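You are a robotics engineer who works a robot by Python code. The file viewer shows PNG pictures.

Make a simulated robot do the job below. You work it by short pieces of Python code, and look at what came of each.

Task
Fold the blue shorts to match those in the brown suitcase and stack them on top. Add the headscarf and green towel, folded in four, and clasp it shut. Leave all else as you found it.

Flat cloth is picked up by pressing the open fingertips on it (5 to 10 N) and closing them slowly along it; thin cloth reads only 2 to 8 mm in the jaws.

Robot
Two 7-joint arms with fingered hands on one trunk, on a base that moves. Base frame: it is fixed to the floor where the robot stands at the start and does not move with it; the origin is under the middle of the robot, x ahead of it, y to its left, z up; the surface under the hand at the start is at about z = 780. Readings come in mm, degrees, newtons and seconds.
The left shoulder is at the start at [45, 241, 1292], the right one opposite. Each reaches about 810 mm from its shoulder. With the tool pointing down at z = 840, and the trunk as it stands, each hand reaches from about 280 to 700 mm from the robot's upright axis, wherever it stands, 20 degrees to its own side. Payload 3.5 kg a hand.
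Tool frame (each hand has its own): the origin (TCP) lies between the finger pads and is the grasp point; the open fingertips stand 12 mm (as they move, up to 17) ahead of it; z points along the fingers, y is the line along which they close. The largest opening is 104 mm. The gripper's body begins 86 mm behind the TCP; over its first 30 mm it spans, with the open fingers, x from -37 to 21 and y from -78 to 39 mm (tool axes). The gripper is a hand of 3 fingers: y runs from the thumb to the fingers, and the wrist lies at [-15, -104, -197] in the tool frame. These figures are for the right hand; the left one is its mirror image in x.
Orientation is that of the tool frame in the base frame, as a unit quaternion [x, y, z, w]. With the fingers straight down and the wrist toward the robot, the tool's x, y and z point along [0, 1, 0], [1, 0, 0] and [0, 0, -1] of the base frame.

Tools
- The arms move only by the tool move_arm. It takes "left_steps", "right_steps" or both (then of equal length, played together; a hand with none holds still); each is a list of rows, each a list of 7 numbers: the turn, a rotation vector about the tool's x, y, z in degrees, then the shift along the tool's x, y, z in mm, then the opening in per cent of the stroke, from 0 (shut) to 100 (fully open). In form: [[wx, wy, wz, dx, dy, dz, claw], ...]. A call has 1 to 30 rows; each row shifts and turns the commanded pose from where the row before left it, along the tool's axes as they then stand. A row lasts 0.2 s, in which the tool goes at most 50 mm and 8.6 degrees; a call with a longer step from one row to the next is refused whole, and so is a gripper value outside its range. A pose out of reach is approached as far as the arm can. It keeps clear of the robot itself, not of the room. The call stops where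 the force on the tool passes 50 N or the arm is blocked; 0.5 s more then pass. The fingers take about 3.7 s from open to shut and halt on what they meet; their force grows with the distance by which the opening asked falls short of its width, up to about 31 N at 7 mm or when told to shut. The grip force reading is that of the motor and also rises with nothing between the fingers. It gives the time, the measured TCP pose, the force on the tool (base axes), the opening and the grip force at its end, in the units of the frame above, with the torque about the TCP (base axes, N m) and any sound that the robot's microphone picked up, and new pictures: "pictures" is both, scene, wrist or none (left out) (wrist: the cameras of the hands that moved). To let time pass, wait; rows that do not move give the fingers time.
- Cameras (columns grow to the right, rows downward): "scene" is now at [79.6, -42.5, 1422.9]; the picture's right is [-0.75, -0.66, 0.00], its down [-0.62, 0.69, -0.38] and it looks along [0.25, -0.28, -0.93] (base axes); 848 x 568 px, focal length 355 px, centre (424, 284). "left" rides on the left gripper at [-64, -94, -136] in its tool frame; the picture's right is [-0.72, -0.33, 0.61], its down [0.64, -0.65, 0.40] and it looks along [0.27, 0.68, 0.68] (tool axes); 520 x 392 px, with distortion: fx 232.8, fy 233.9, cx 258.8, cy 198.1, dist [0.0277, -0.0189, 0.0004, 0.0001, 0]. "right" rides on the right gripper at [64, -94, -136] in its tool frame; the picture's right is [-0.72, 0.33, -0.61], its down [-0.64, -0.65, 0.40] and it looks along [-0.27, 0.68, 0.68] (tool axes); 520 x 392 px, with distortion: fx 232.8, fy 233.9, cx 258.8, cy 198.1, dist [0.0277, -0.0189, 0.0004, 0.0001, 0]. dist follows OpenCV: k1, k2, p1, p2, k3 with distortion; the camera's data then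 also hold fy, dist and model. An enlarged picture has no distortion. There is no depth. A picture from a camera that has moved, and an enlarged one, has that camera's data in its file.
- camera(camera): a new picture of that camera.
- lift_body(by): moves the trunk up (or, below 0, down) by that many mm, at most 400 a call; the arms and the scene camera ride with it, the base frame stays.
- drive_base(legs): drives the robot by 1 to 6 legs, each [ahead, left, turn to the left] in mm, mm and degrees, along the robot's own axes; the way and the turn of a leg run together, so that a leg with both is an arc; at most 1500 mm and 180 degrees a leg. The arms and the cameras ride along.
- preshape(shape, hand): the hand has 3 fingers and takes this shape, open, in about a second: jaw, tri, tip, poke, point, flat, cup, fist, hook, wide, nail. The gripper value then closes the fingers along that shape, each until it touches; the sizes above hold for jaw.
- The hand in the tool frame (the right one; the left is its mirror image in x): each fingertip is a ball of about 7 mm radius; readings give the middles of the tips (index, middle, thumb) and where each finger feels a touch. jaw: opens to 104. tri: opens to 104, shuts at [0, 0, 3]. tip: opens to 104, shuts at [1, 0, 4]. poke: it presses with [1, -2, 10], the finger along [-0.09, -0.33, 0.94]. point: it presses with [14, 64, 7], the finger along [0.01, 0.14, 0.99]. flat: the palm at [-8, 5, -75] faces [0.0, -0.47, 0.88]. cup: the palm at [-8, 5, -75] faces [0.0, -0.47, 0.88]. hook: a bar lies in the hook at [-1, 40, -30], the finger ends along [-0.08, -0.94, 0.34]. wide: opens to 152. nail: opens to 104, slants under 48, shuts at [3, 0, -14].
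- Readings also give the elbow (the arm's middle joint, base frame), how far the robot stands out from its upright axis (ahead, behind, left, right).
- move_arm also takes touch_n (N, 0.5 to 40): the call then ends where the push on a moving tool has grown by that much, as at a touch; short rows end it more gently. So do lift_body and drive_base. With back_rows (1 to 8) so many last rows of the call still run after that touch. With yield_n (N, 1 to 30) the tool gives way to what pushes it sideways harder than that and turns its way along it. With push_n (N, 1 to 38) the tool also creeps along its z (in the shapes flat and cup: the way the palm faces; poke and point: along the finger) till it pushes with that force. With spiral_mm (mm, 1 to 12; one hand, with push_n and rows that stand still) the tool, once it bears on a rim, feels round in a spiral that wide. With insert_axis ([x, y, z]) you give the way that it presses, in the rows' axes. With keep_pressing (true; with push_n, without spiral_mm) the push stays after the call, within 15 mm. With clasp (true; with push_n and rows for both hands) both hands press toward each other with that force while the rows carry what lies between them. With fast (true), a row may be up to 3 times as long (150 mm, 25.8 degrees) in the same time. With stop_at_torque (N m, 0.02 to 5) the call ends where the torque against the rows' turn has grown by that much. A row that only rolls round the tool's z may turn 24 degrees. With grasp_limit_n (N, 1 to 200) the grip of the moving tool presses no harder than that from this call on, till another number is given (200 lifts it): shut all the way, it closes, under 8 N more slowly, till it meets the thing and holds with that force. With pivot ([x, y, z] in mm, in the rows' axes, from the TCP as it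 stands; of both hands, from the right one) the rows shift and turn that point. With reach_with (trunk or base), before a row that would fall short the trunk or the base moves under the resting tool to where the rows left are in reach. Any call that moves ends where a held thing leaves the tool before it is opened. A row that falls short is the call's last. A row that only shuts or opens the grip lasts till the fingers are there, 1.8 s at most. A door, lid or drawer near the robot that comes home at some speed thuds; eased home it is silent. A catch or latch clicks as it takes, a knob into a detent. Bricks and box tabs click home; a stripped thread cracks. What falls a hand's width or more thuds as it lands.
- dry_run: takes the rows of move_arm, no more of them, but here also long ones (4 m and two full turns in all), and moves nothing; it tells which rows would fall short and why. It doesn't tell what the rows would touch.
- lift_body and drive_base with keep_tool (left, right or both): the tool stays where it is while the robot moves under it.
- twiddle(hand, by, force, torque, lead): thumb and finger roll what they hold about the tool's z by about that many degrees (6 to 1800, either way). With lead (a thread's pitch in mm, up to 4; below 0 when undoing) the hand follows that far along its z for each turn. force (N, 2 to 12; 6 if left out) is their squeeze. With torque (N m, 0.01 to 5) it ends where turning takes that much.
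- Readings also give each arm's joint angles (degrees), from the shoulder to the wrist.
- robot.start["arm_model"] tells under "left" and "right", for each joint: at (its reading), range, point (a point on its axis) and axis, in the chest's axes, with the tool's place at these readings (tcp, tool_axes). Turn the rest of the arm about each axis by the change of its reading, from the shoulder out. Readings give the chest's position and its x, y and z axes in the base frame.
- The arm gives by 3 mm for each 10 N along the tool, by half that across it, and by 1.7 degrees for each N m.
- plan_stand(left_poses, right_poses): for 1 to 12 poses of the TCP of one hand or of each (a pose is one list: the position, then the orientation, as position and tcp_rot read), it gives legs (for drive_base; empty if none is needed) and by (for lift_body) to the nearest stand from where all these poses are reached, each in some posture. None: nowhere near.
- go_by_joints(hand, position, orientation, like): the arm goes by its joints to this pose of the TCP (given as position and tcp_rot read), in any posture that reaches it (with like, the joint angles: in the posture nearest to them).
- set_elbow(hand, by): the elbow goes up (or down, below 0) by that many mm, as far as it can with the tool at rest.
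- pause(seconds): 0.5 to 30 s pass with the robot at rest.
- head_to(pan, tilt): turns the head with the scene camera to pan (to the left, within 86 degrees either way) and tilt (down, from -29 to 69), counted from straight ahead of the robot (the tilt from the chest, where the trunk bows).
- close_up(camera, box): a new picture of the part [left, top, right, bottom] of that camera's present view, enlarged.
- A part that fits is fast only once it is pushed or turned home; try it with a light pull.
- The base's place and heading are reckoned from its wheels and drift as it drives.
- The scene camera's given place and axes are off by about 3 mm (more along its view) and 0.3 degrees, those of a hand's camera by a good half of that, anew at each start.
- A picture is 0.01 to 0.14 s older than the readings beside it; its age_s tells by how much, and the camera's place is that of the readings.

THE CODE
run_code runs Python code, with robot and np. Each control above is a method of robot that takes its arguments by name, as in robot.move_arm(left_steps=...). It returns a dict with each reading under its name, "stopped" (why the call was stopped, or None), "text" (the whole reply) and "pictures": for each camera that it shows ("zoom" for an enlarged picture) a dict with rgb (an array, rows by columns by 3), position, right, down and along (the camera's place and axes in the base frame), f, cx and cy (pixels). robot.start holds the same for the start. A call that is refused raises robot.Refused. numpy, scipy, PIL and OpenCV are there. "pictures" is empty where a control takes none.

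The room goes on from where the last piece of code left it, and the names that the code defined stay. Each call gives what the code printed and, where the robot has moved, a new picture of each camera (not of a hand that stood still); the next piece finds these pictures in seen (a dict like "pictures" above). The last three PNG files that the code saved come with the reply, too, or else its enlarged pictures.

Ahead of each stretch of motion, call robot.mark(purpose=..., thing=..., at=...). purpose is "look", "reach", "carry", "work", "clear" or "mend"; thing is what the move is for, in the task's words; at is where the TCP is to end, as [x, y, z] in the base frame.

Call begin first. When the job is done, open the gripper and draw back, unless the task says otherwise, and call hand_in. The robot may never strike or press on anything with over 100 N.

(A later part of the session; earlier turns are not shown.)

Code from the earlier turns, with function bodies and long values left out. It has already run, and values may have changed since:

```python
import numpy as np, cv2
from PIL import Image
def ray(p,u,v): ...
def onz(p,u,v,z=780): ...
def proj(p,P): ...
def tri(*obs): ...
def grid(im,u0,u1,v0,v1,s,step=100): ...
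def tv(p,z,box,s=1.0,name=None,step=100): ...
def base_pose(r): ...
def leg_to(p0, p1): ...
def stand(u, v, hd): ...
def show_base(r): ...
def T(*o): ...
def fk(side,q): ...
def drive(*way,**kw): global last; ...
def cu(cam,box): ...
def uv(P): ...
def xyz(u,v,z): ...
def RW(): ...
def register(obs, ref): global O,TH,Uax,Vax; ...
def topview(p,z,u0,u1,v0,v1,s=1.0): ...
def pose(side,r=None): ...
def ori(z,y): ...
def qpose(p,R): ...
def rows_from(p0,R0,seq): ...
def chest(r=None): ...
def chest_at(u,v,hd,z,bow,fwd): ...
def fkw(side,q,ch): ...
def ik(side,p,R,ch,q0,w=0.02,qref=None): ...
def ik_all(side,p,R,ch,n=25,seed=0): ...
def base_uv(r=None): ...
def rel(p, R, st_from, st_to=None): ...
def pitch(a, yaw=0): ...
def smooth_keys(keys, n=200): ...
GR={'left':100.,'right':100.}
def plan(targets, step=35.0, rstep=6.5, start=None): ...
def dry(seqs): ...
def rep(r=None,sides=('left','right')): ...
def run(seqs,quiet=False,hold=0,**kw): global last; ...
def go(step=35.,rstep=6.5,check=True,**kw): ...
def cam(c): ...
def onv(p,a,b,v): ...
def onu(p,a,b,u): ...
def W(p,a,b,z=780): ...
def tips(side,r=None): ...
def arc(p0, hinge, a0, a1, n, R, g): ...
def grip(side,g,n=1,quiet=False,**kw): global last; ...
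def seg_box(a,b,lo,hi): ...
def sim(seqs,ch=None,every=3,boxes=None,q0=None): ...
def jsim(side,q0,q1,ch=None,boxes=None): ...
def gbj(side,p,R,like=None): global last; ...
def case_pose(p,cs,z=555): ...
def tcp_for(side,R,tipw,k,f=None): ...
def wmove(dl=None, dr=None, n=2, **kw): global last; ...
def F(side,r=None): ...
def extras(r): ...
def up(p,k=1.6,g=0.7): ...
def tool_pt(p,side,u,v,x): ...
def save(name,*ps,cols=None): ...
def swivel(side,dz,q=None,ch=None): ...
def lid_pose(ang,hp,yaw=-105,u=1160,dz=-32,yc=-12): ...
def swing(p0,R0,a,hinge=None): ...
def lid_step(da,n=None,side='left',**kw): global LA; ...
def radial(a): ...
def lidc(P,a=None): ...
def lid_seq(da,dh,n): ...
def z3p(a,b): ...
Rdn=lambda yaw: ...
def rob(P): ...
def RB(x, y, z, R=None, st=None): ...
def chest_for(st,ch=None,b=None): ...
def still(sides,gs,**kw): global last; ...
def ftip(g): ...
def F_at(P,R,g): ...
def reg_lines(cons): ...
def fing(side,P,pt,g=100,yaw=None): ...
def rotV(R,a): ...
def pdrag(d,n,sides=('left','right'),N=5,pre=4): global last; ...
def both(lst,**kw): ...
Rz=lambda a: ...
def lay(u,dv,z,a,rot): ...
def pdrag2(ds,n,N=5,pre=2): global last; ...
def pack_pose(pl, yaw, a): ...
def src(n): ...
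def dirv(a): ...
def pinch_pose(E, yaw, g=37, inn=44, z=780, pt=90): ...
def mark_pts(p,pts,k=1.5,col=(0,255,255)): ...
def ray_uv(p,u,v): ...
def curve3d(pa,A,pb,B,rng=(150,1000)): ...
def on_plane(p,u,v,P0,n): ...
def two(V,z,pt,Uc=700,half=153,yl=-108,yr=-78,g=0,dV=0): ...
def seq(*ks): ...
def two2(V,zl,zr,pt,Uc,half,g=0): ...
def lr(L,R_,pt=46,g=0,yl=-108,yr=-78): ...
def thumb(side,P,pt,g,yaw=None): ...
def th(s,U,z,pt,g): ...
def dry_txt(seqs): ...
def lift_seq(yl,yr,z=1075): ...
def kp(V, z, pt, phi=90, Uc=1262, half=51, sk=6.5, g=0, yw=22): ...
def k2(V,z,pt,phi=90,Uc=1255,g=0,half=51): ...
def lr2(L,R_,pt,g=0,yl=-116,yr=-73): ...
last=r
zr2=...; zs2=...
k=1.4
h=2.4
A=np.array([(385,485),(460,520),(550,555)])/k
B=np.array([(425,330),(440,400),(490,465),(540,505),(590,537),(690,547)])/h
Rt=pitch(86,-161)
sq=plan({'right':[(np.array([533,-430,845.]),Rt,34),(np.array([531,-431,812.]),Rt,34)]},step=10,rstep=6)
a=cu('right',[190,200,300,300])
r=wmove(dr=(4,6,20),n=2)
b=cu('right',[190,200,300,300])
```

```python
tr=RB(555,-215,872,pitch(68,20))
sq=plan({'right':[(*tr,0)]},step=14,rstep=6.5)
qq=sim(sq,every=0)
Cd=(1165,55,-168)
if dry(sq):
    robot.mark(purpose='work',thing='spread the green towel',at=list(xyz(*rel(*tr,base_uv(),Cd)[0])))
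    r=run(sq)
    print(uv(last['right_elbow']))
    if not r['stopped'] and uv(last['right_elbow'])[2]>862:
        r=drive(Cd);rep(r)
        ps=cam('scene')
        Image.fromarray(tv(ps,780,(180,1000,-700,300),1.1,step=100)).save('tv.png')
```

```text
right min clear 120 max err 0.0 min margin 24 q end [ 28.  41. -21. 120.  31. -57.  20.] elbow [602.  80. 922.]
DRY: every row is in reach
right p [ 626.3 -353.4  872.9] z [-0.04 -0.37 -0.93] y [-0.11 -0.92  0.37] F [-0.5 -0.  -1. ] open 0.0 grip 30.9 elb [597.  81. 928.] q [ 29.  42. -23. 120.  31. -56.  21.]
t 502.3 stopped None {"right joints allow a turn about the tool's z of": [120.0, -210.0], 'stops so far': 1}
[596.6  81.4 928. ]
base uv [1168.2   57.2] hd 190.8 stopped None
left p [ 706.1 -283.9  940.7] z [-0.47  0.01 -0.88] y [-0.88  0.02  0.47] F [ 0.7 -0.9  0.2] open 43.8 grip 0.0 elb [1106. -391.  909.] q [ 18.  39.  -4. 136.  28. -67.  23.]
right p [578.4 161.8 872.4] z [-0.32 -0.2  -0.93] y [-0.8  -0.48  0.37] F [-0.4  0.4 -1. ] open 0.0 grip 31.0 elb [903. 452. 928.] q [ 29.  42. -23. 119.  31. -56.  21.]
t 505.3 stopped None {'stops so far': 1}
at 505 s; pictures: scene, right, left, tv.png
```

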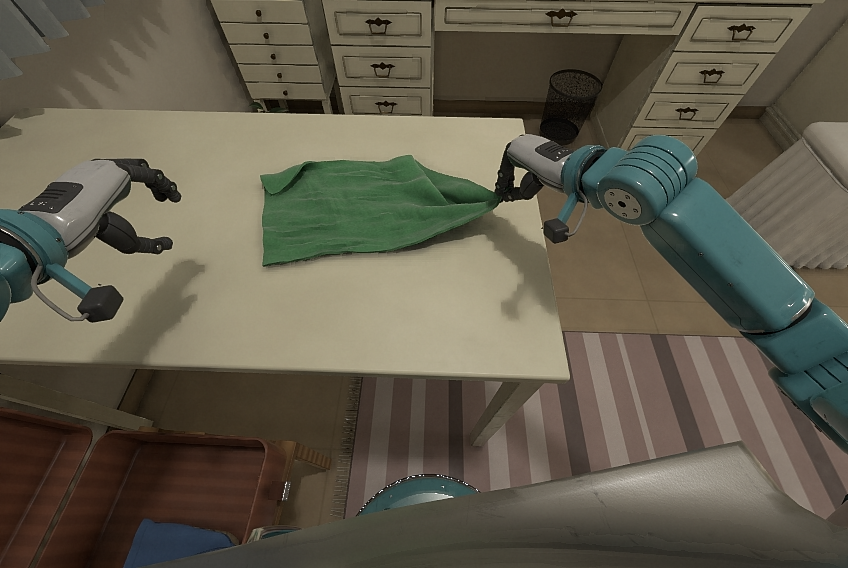

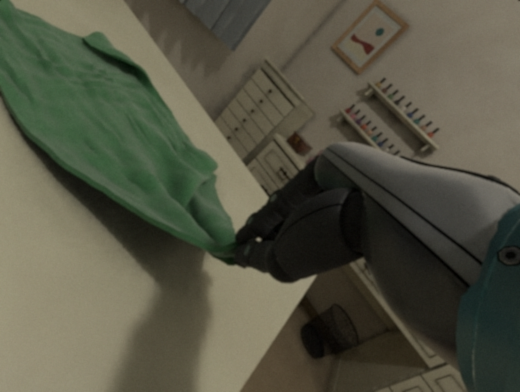

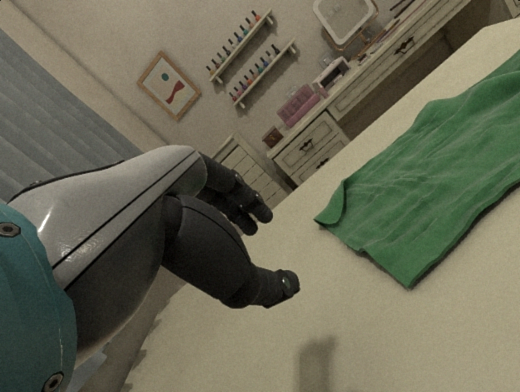

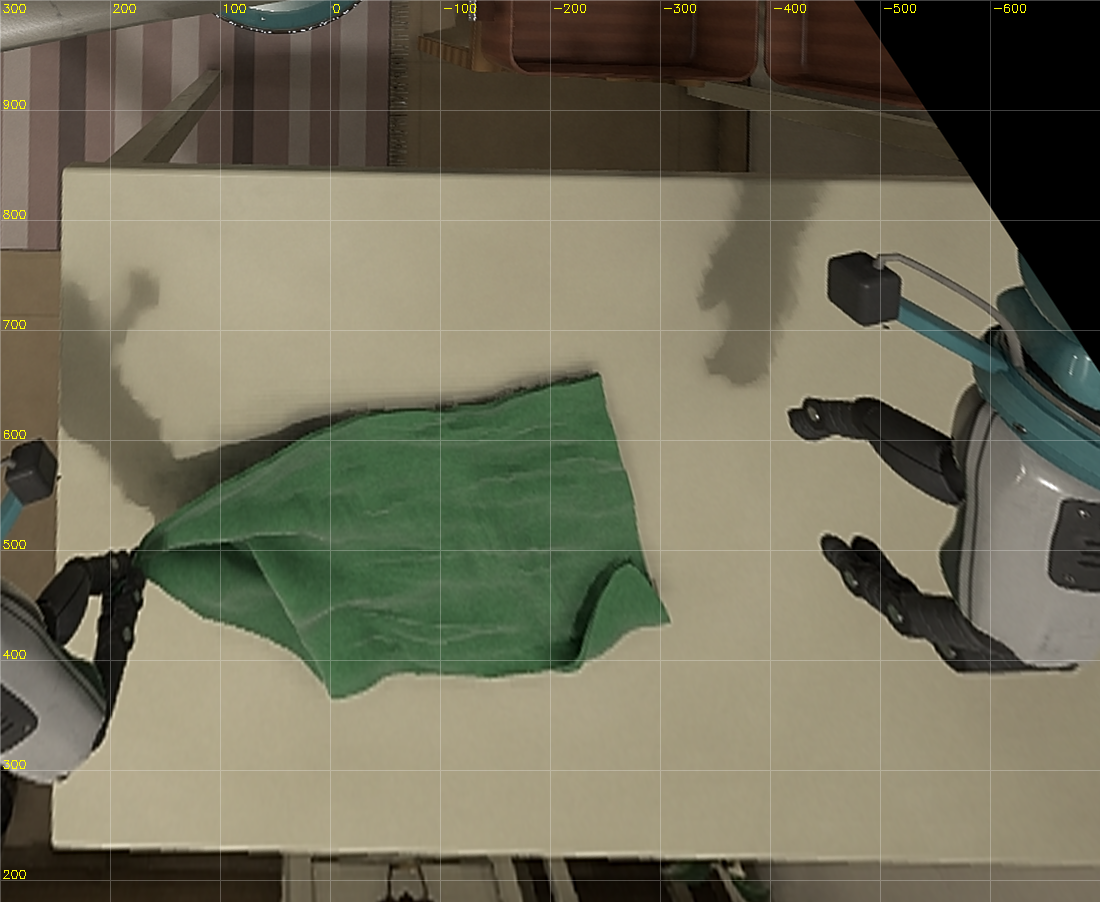

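```python
reg_lines([(np.array([848,240,780]),0,843),(np.array([835,-580,780]),0,843),(np.array([229,250,780]),0,228),(np.array([215,-690,780]),0,228),(np.array([845,243,780]),1,229),(np.array([232,253,780]),1,229)])
print(base_uv())
zs=cu('scene',[240,140,520,285]);zl=cu('left',[350,215,480,305])
save('zs.png',up(zs,1.6));save('zl.png',up(zl,1.8))
Image.fromarray(tv(zs,784,(330,730,-350,200),2,step=50)).save('tv.png')
```

```text
rot 0.9 shift [  0.7 -14.9] res [ 1.9  1.8 -2.2 -1.4 -0.2  0.2]
TH -26.45 O [-17.8  50.8   0. ] res [array([-0., -0.]), array([-0.,  0.])]
[1167.9   48.2  191.7]
at 505 s; pictures: v133_zs.png, v134_zl.png, tv.png
```

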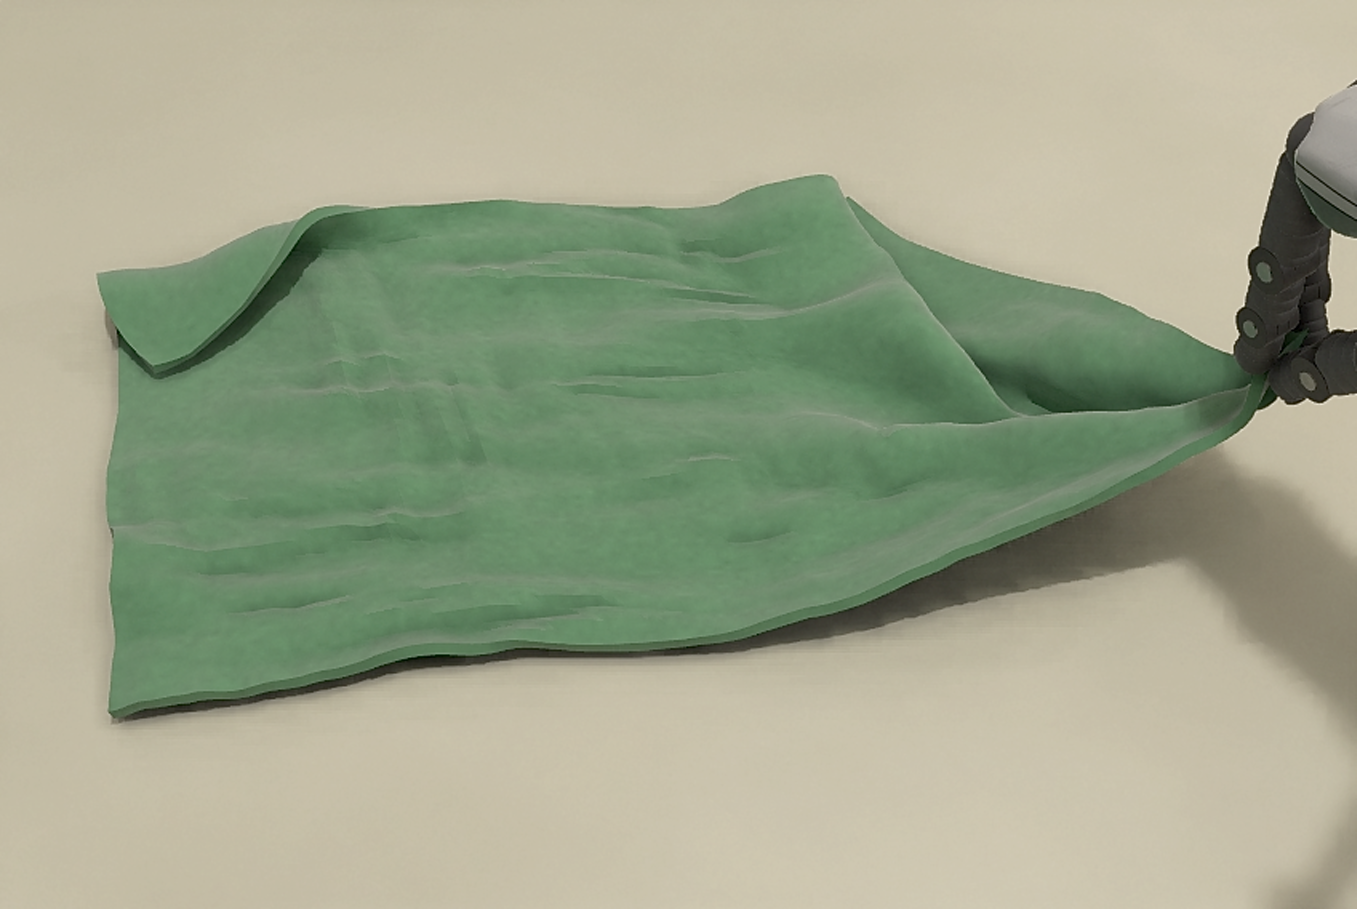

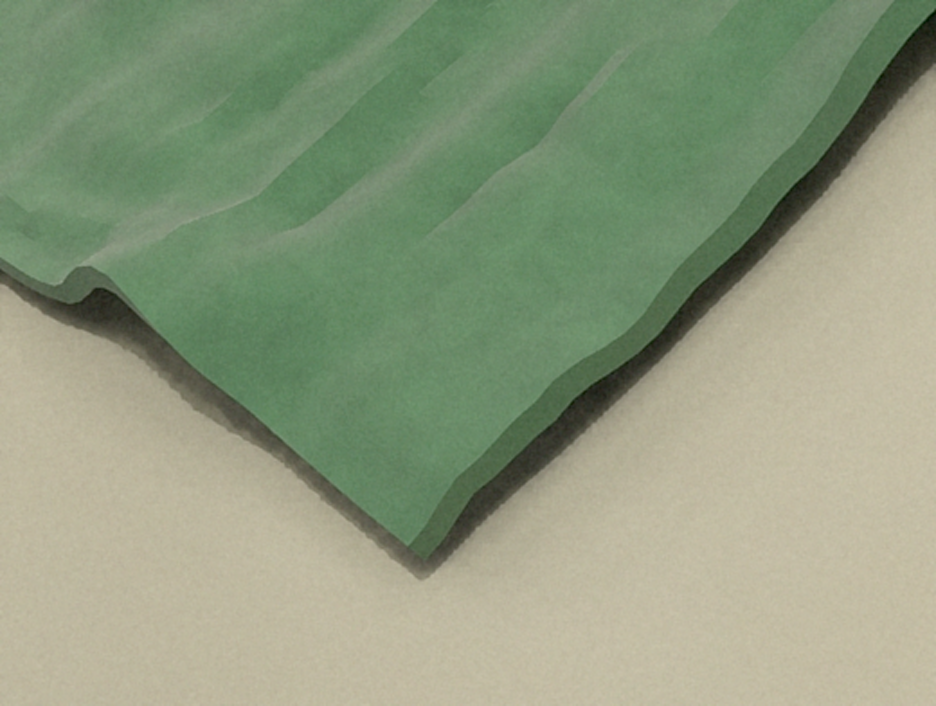

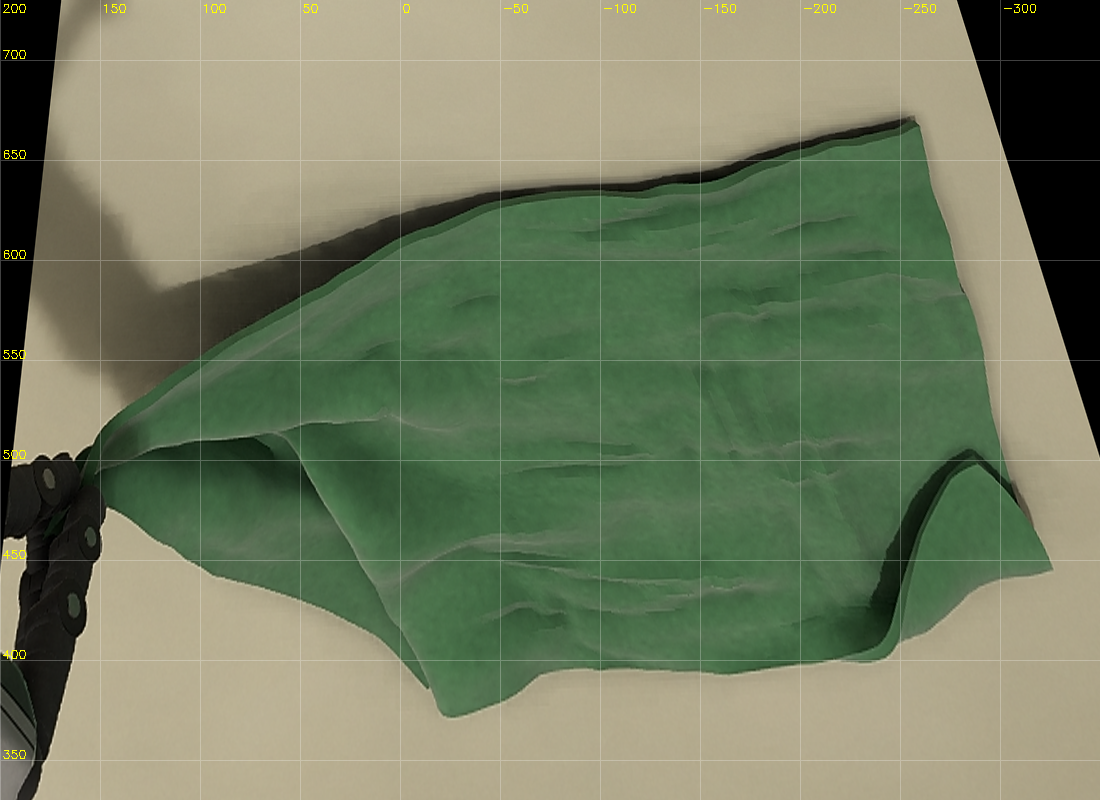

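```python
print(T((zs,110/1.6,711/1.6),(zl,408/1.8,543/1.8)))
PL=pinch_pose((669,-258),149,g=38,inn=46,z=784,pt=89)
sq=plan({'left':[(PL[0]+[15,-10,60],pitch(82,155),38),(PL[0]+[0,0,20],PL[1],38),(PL[0]+[0,0,2],PL[1],38)]},step=18,rstep=6)
sim(sq,every=0)
if dry(sq):
    robot.mark(purpose='reach',thing='second corner of the green towel',at=list(xyz(*PL[0])))
    r=run(sq)
    r=still(('left',),[38]*4,push_n=7);rep(r,('left',));print(r.get('left_touch'))
    save('h.png',up(cu('left',[200,170,360,320]),1.8))
    save('zs.png',up(cu('scene',[220,210,320,300]),1.2))
```

```text
(array([ 679.2, -249.5,  797.8]), [2.1, 2.1])
left min clear 169 max err 0.0 min margin 12 q end [ 43.  32. -30.  95.  52. -71. -14.] elbow [1002. -379.  928.]
DRY: every row is in reach
left p [ 652.7 -247.9  797.3] z [-0.02  0.01 -1.  ] y [-0.86  0.52  0.02] F [-0.3 -0.  -0.3] open 40.3 grip 0.1 elb [1002. -385.  932.] q [ 44.  33. -32.  95.  53. -70. -13.]
t 507.8 stopped None {"left joints allow a turn about the tool's z of": [90.0, -180.0], 'stops so far': 1}
left p [ 652.  -247.7  793.6] z [-0.02  0.01 -1.  ] y [-0.86  0.52  0.03] F [-0.4  0.8  6.4] open 40.3 grip 0.0 elb [1004. -384.  930.] q [ 44.  33. -32.  94.  53. -68. -13.]
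t 508.7 stopped None {'left_mean force': [-0.11, 0.34, 3.15], 'right_mean force': [-0.34, 0.17, -1.3], "left joints allow a turn about the tool's z of": [90.0, -180.0], 'stops so far': 1}
None
at 509 s; pictures: scene, left, v135_h.png, v136_zs.png
```

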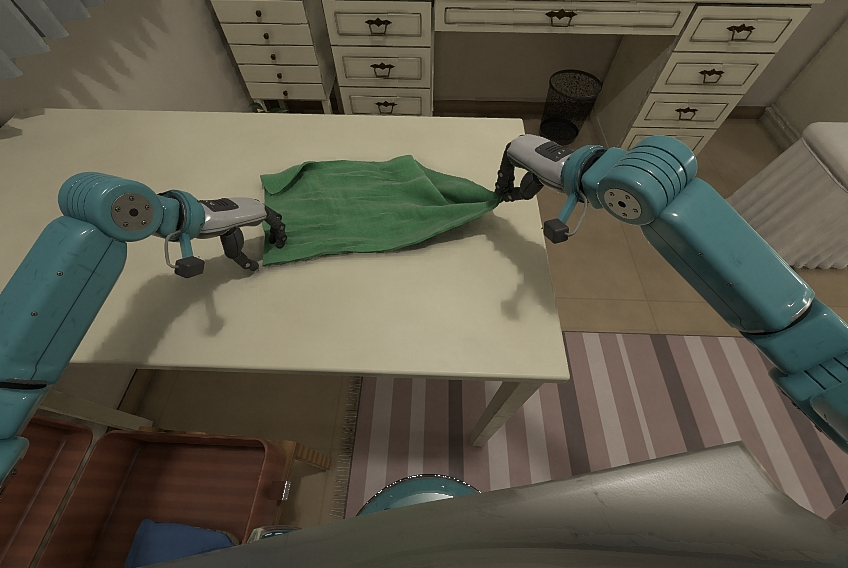

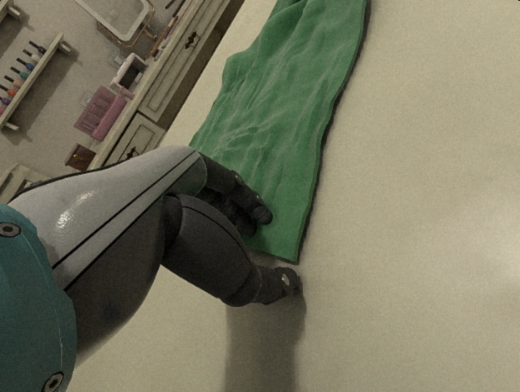

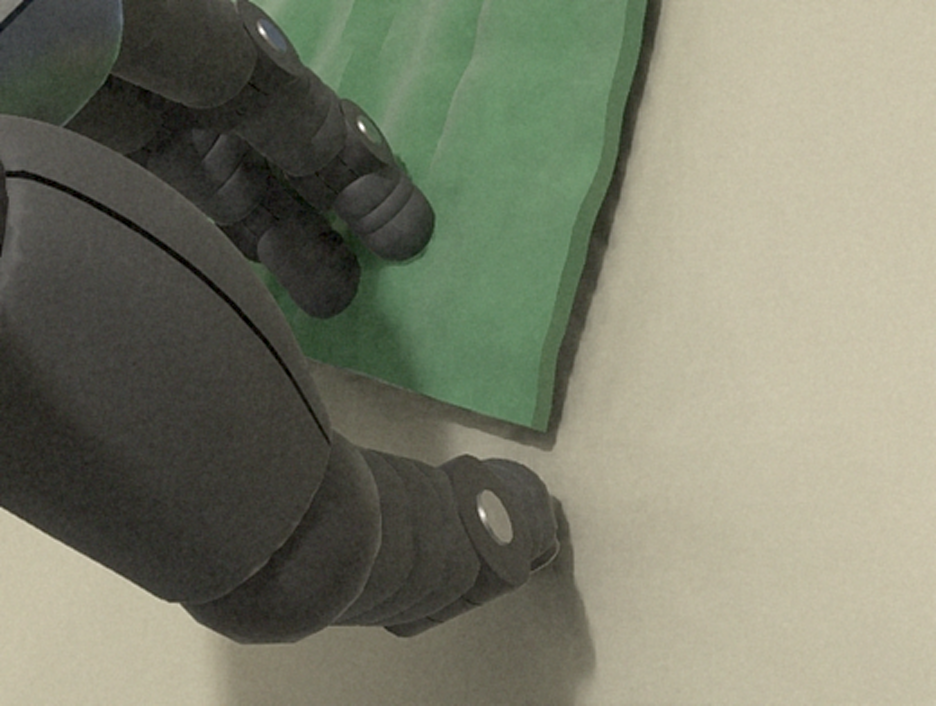

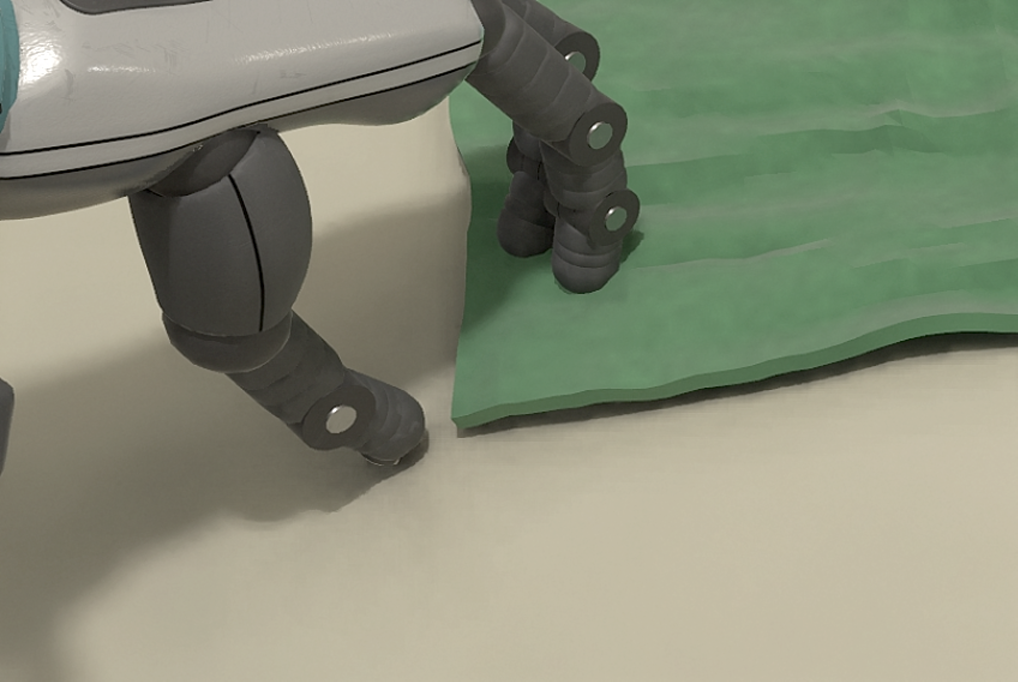

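```python
robot.mark(purpose='work',thing='pinch the towel corner',at=list(xyz(*pose('left')[0])))
rows=[[-0.8,0,0,0,0,0,38]]+[[0,0,0,0,0,0,float(g)] for g in np.linspace(34,0,9)]+[[0,0,0,0,0,0,0]]
r=robot.move_arm(left_steps=rows,push_n=7);last=r;GR['left']=0;rep(r);print(r['left_fingertips'])
save('h.png',up(cu('left',[200,170,360,320]),1.8))
save('zs.png',up(cu('scene',[220,210,320,300]),1.2))
```

```text
left p [ 651.5 -248.1  793.3] z [-0.03  0.02 -1.  ] y [-0.86  0.52  0.04] F [-1.6 -0.4  7.1] open 5.5 grip 31.3 elb [1005. -384.  929.] q [ 43.  33. -31.  94.  53. -68. -14.]
right p [577.  143.5 872.7] z [-0.31 -0.2  -0.93] y [-0.79 -0.49  0.37] F [-0.4 -0.3 -1.7] open 0.0 grip 31.1 elb [896. 438. 928.] q [ 29.  42. -23. 119.  31. -56.  21.]
t 513.2 stopped None {'left_mean force': [-0.21, 0.83, 7.02], 'right_mean force': [-0.39, 0.02, -1.41], "left joints allow a turn about the tool's z of": [90.0, -180.0], 'stops so far': 1}
[[-6.4, 8.4, 2.0], [10.5, 7.8, 3.4], [-2.3, -3.9, 0.9]]
at 513 s; pictures: scene, left, v137_h.png, v138_zs.png
```

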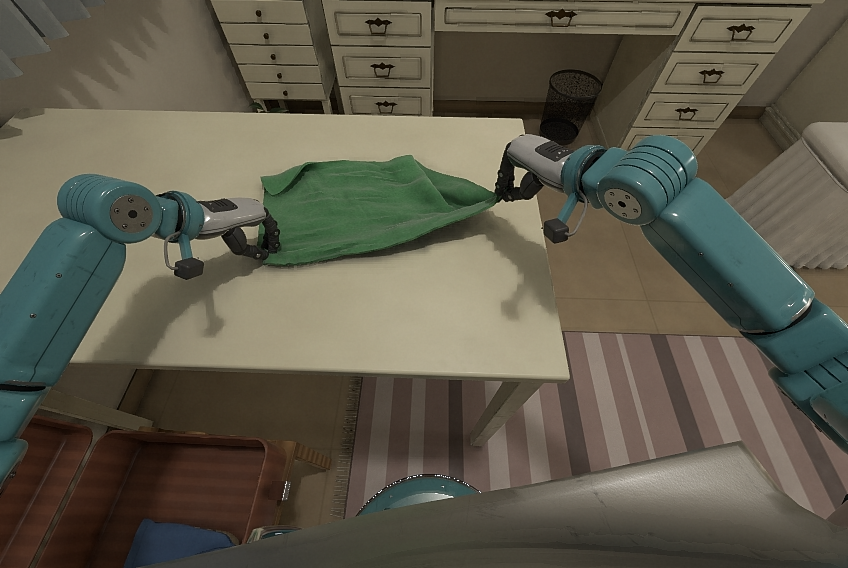

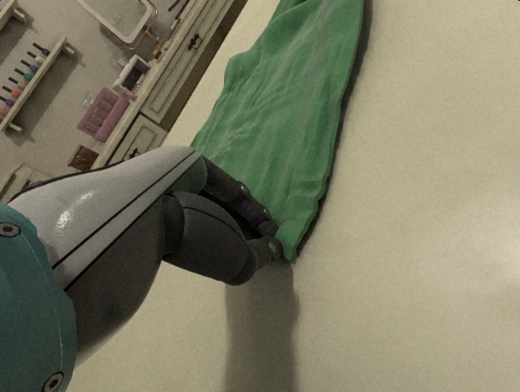

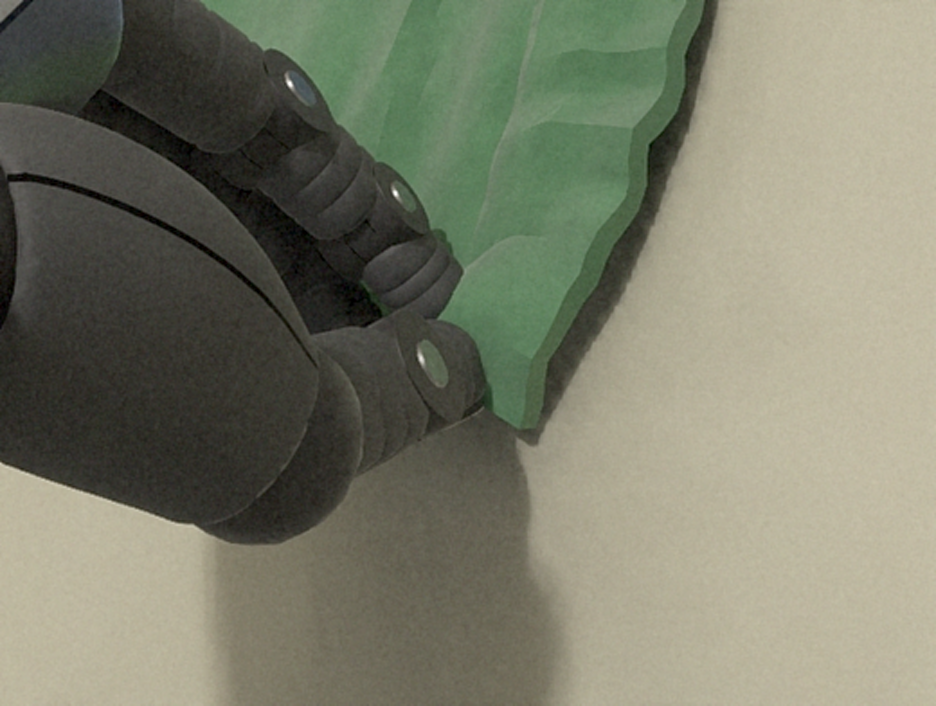

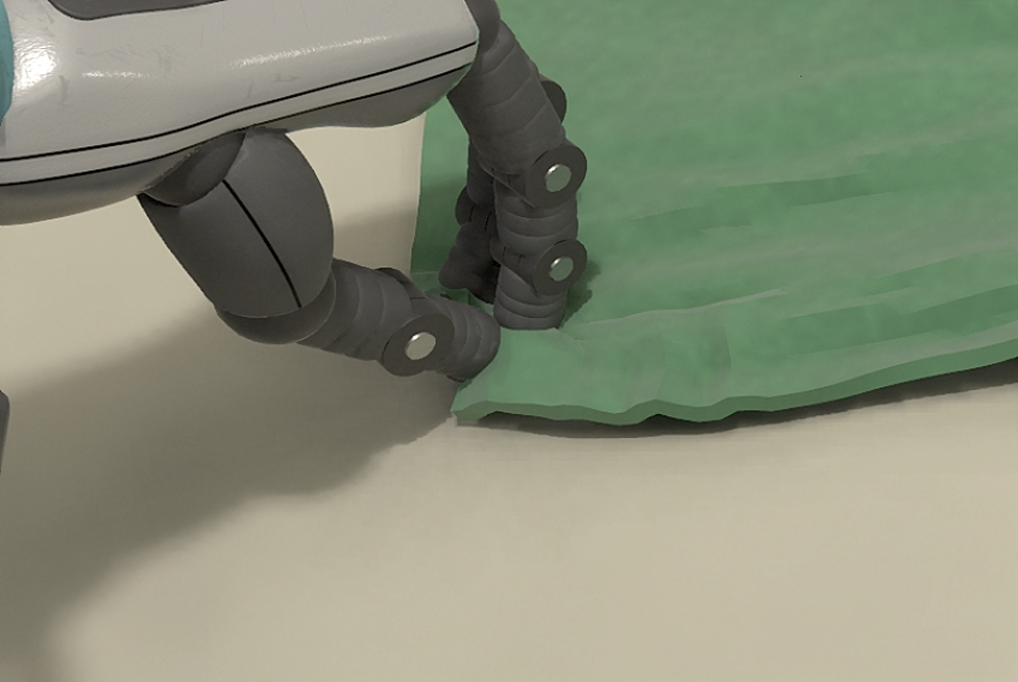

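```python
pl,Rl=pose('left');pr,Rr=pose('right')
tl=RB(545,190,985,pitch(60,-27));tr=RB(545,-195,990,pitch(60,22))
sq=plan({'left':[(pl+[0,8,40],pitch(85,151),0),(*tl,0)],'right':[(pr+[2,0,15],Rr,0),(*tr,0)]},step=18,rstep=5)
sim(sq,every=0)
print([round(np.linalg.norm(a[0]-b[0])) for a,b in zip(sq['left'],sq['right'])])
if dry(sq):
    robot.mark(purpose='work',thing='spread the green towel',at=list(xyz(*tl[0])))
    r=run(sq)
    if not r['stopped']:
        r=robot.lift_body(by=110);last=r;rep(r);print(chest()[0])
    save('s.png',up(cu('scene',[200,50,620,330]),1.6))
    save('h.png',up(cu('left',[200,130,420,330]),1.5,0.55),up(cu('right',[100,130,320,330]),1.5,0.55))
```

```text
left min clear 180 max err 0.0 min margin 15 q end [ 35.  38. -12. 129.  42. -67.  13.] elbow [1049. -406.  928.]
right min clear 215 max err 0.0 min margin 13 q end [ 38.  44. -18. 131.  36. -66.  26.] elbow [869. 440. 951.]
[401, 396, 393, 392, 391, 390, 388, 387, 387, 386, 385]
DRY: every row is in reach
left p [ 673.7 -249.1  980.8] z [-0.48  0.13 -0.87] y [-0.84  0.23  0.5 ] F [ 0.9 -0.9 -0.5] open 1.7 grip 30.9 elb [1052. -409.  930.] q [ 34.  39. -12. 129.  42. -66.  14.]
right p [594.8 127.8 989.6] z [-0.42 -0.28 -0.87] y [-0.72 -0.48  0.5 ] F [-0.9  0.2 -1.8] open 0.0 grip 31.4 elb [868. 439. 950.] q [ 38.  44. -18. 132.  35. -67.  26.]
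t 516.0 stopped None {"left joints allow a turn about the tool's z of": [210.0, -100.0], "right joints allow a turn about the tool's z of": [90.0, -220.0], 'stops so far': 1}
left p [ 672.9 -248.9 1089.1] z [-0.48  0.13 -0.87] y [-0.84  0.23  0.5 ] F [ 0.5 -0.6 -0.4] open 1.7 grip 31.1 elb [1067. -416. 1063.] q [ 36.  42. -20. 121.  43. -60.  16.]
right p [ 593.7  127.7 1098.6] z [-0.42 -0.27 -0.87] y [-0.72 -0.48  0.5 ] F [-0.9  1.2 -0.9] open 0.0 grip 30.6 elb [ 883.  433. 1065.] q [ 37.  42. -22. 124.  36. -64.  23.]
t 518.0 stopped None {'stops so far': 1}
[1133.1   42.5 1250.7]
at 519 s; pictures: scene, right, left, v139_s.png, v140_h.png
```

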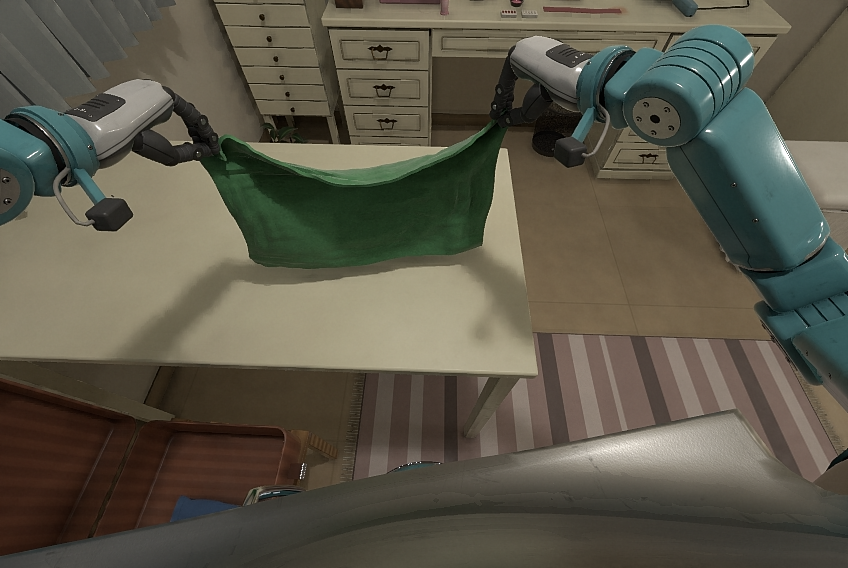

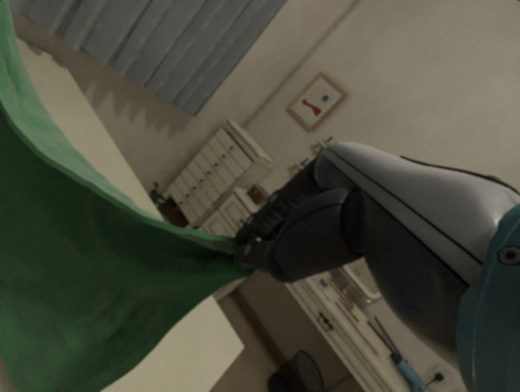

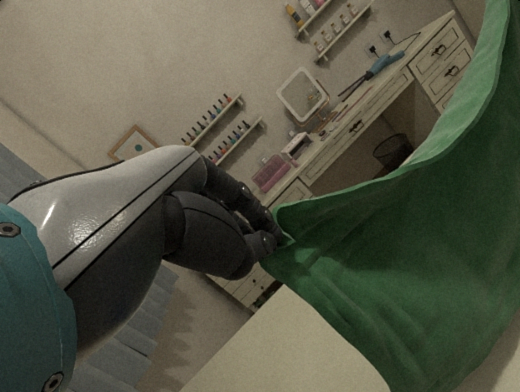

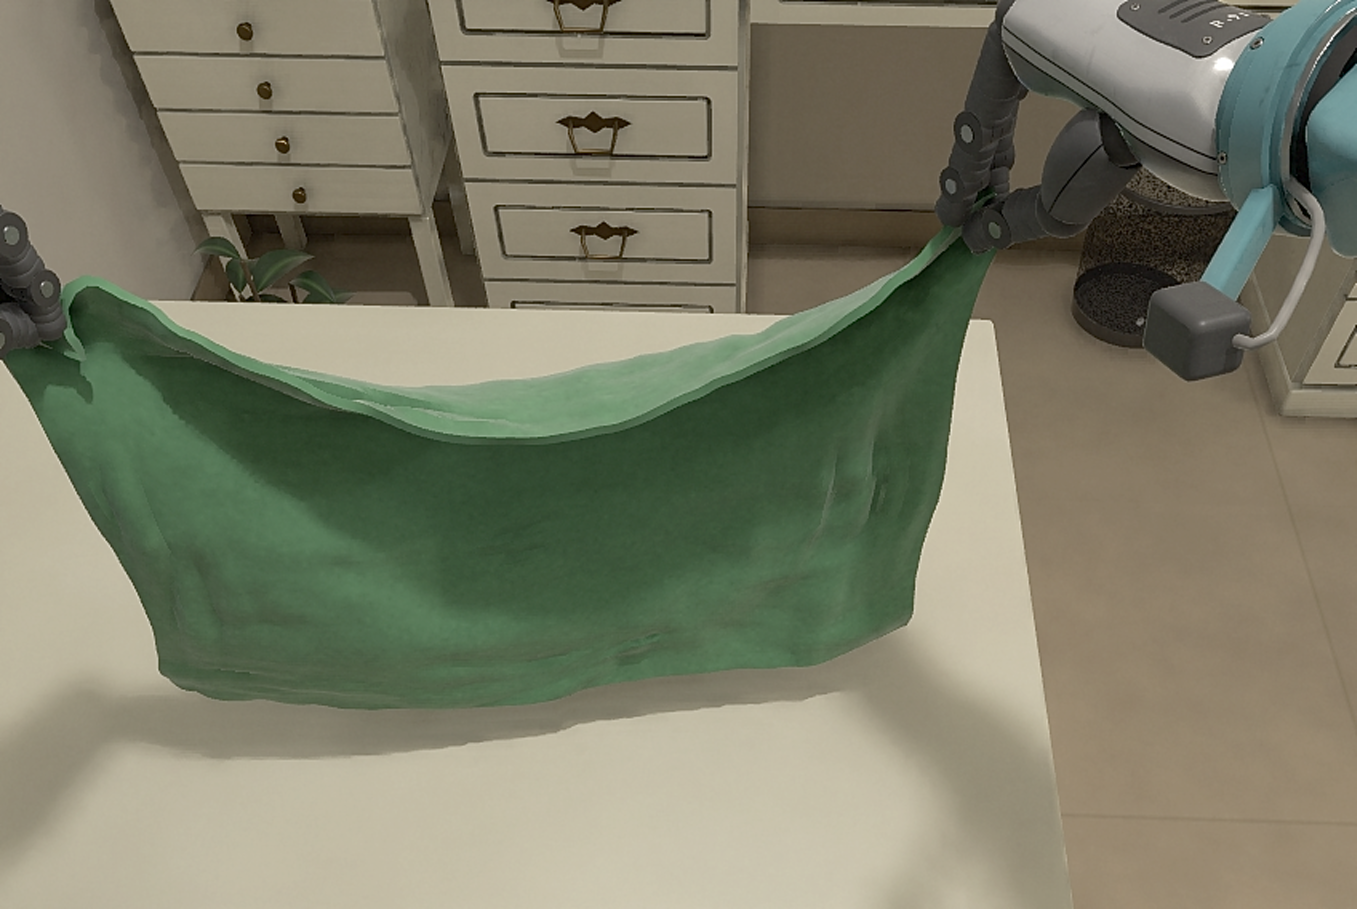

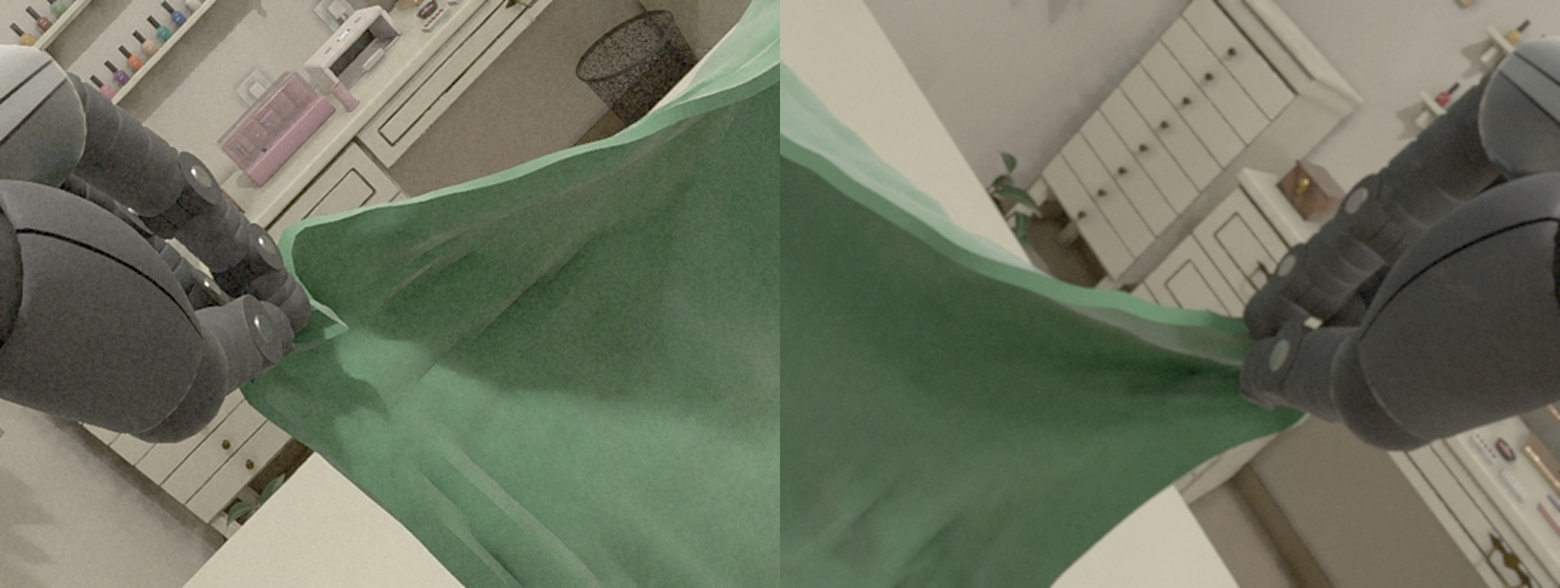

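```python
pl=pose('left')[0];pr=pose('right')[0];e=(pr-pl);e[2]=0;e/=np.linalg.norm(e);n=np.cross(e,[0,0,1])
zs=cu('scene',[200,100,540,300]);save('s.png',up(zs,1.6));ps=seen['scene']
for a in [(250,258),(310,268),(400,260),(482,245),(345,186)]:
    P=on_plane(ps,a[0],a[1],(pl+pr)/2,n);print(a,P,round((P-pl)@e))
save('h.png',up(cu('left',[300,250,520,392]),1.5,0.55),up(cu('right',[0,250,220,392]),1.5,0.55))
```

```text
(250, 258) [ 681.1 -287.6  877.7] -40
(310, 268) [ 662.3 -198.4  823.6] 52
(400, 260) [626.2 -27.  808.4] 227
(482, 245) [591.4 138.3 820.2] 396
(345, 186) [ 641.   -97.2 1015.4] 155
at 522 s; pictures: v141_s.png, v142_h.png
```

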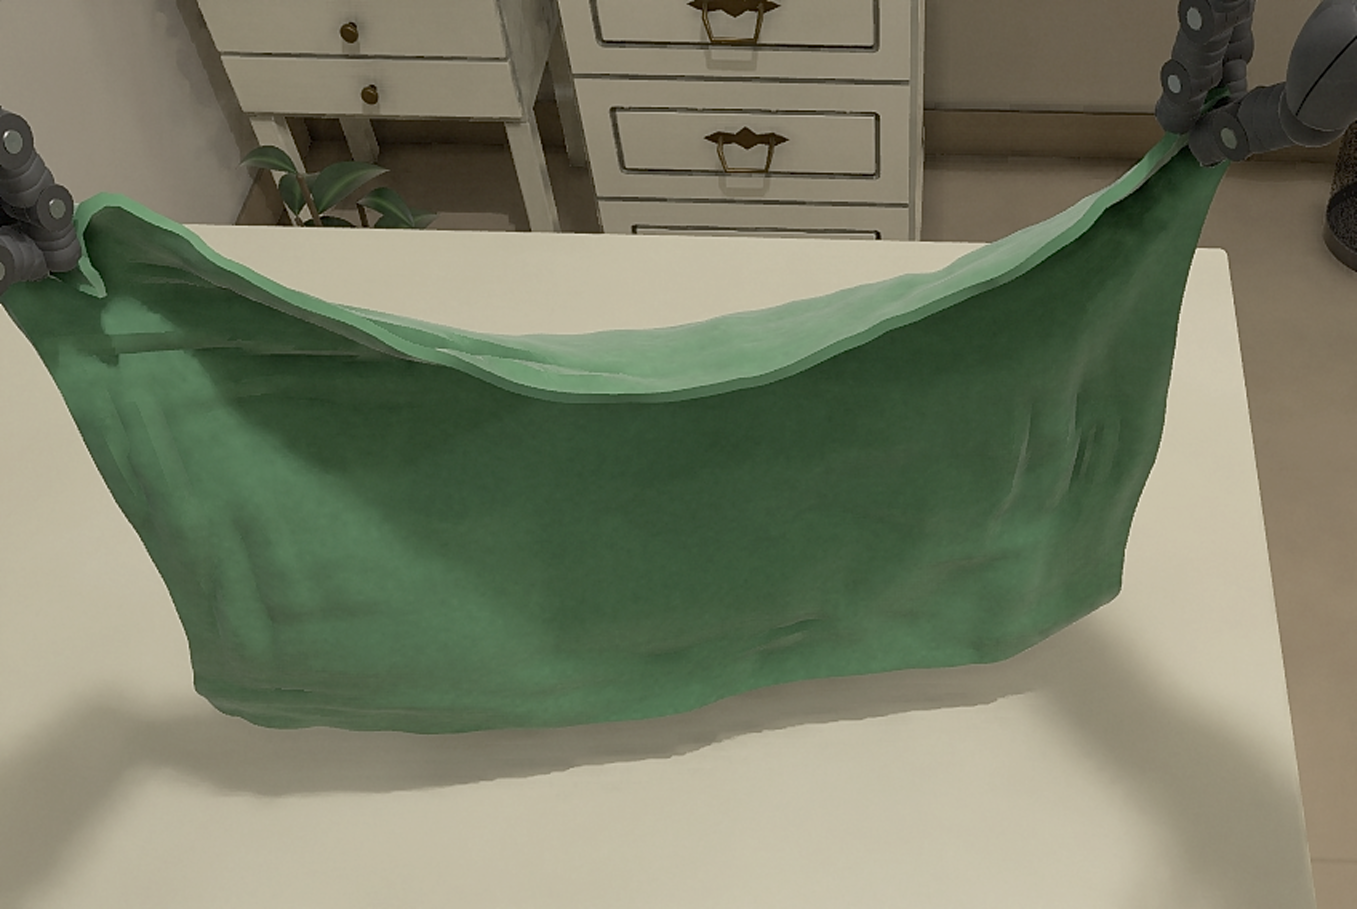

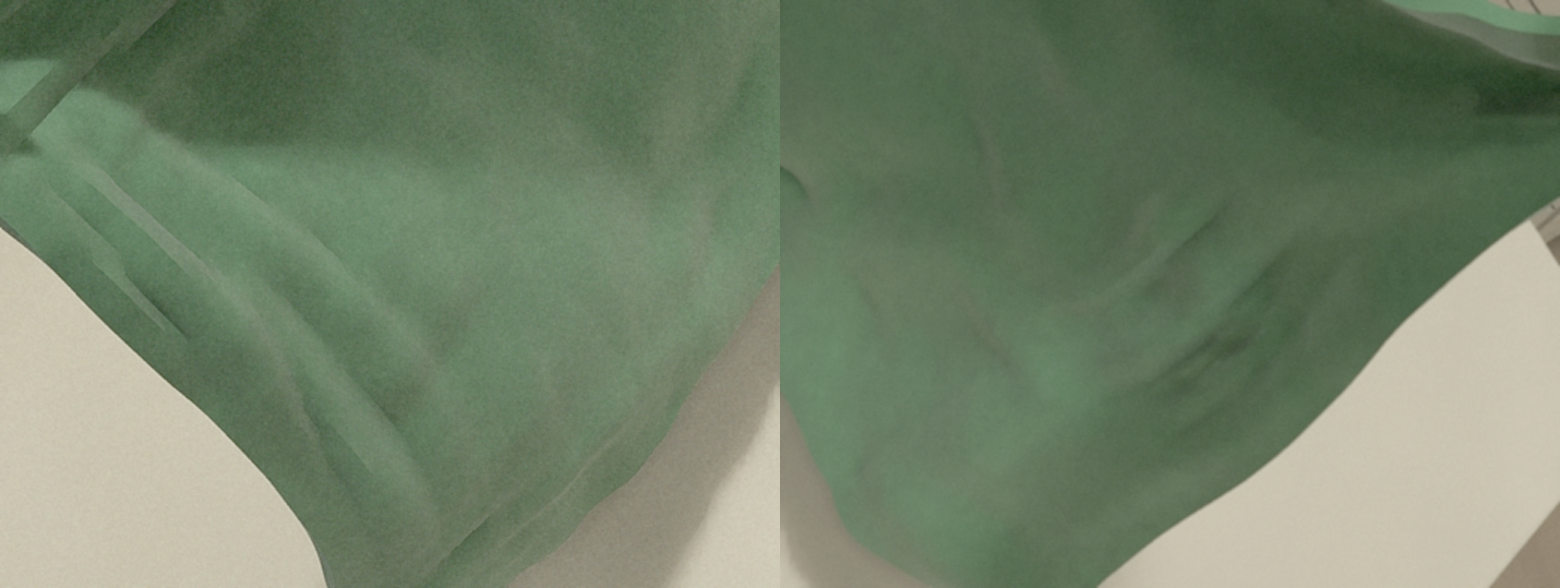

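```python
Cf=(1365,62,180)
robot.mark(purpose='work',thing='spread the green towel',at=list(xyz(880,-130,1090)))
r=drive(Cf)
tl=RB(480,194,1085,pitch(62,-27));tr=RB(480,-197,1098,pitch(62,22))
sq=plan({'left':[(*tl,0)],'right':[(*tr,0)]},step=12,rstep=5)
if not r['stopped'] and dry(sq):
    r=run(sq,hold=3)
    ps=cam('scene');zs=cu('scene',[150,100,560,400]);save('s.png',up(zs,1.6))
    Image.fromarray(tv(ps,780,(180,1000,-700,300),1.1,step=100)).save('tv.png')
```

```text
base uv [1362.6   62.8] hd 180.2 stopped None
DRY: every row is in reach
left p [ 883.9 -132.8 1084.9] z [-0.42  0.22 -0.88] y [-0.79  0.4   0.47] F [ 0.2 -1.  -0.1] open 1.7 grip 30.8 elb [1215. -397. 1065.] q [ 26.  48. -15. 134.  43. -62.  22.]
right p [ 881.9  257.6 1097.9] z [-0.44 -0.18 -0.88] y [-0.82 -0.33  0.47] F [-1.1  0.6 -1.5] open 0.0 grip 31.5 elb [1198.  519. 1068.] q [ 30.  47. -17. 137.  37. -69.  29.]
t 526.3 stopped None {'left_mean force': [-0.3, -1.01, -0.11], 'right_mean force': [-0.67, 1.03, -1.08], "left joints allow a turn about the tool's z of": [220.0, -80.0], "right joints allow a turn about the tool's z of": [80.0, -230.0], 'stops so far': 1}
at 527 s; pictures: scene, right, left, v143_s.png, tv.png
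```

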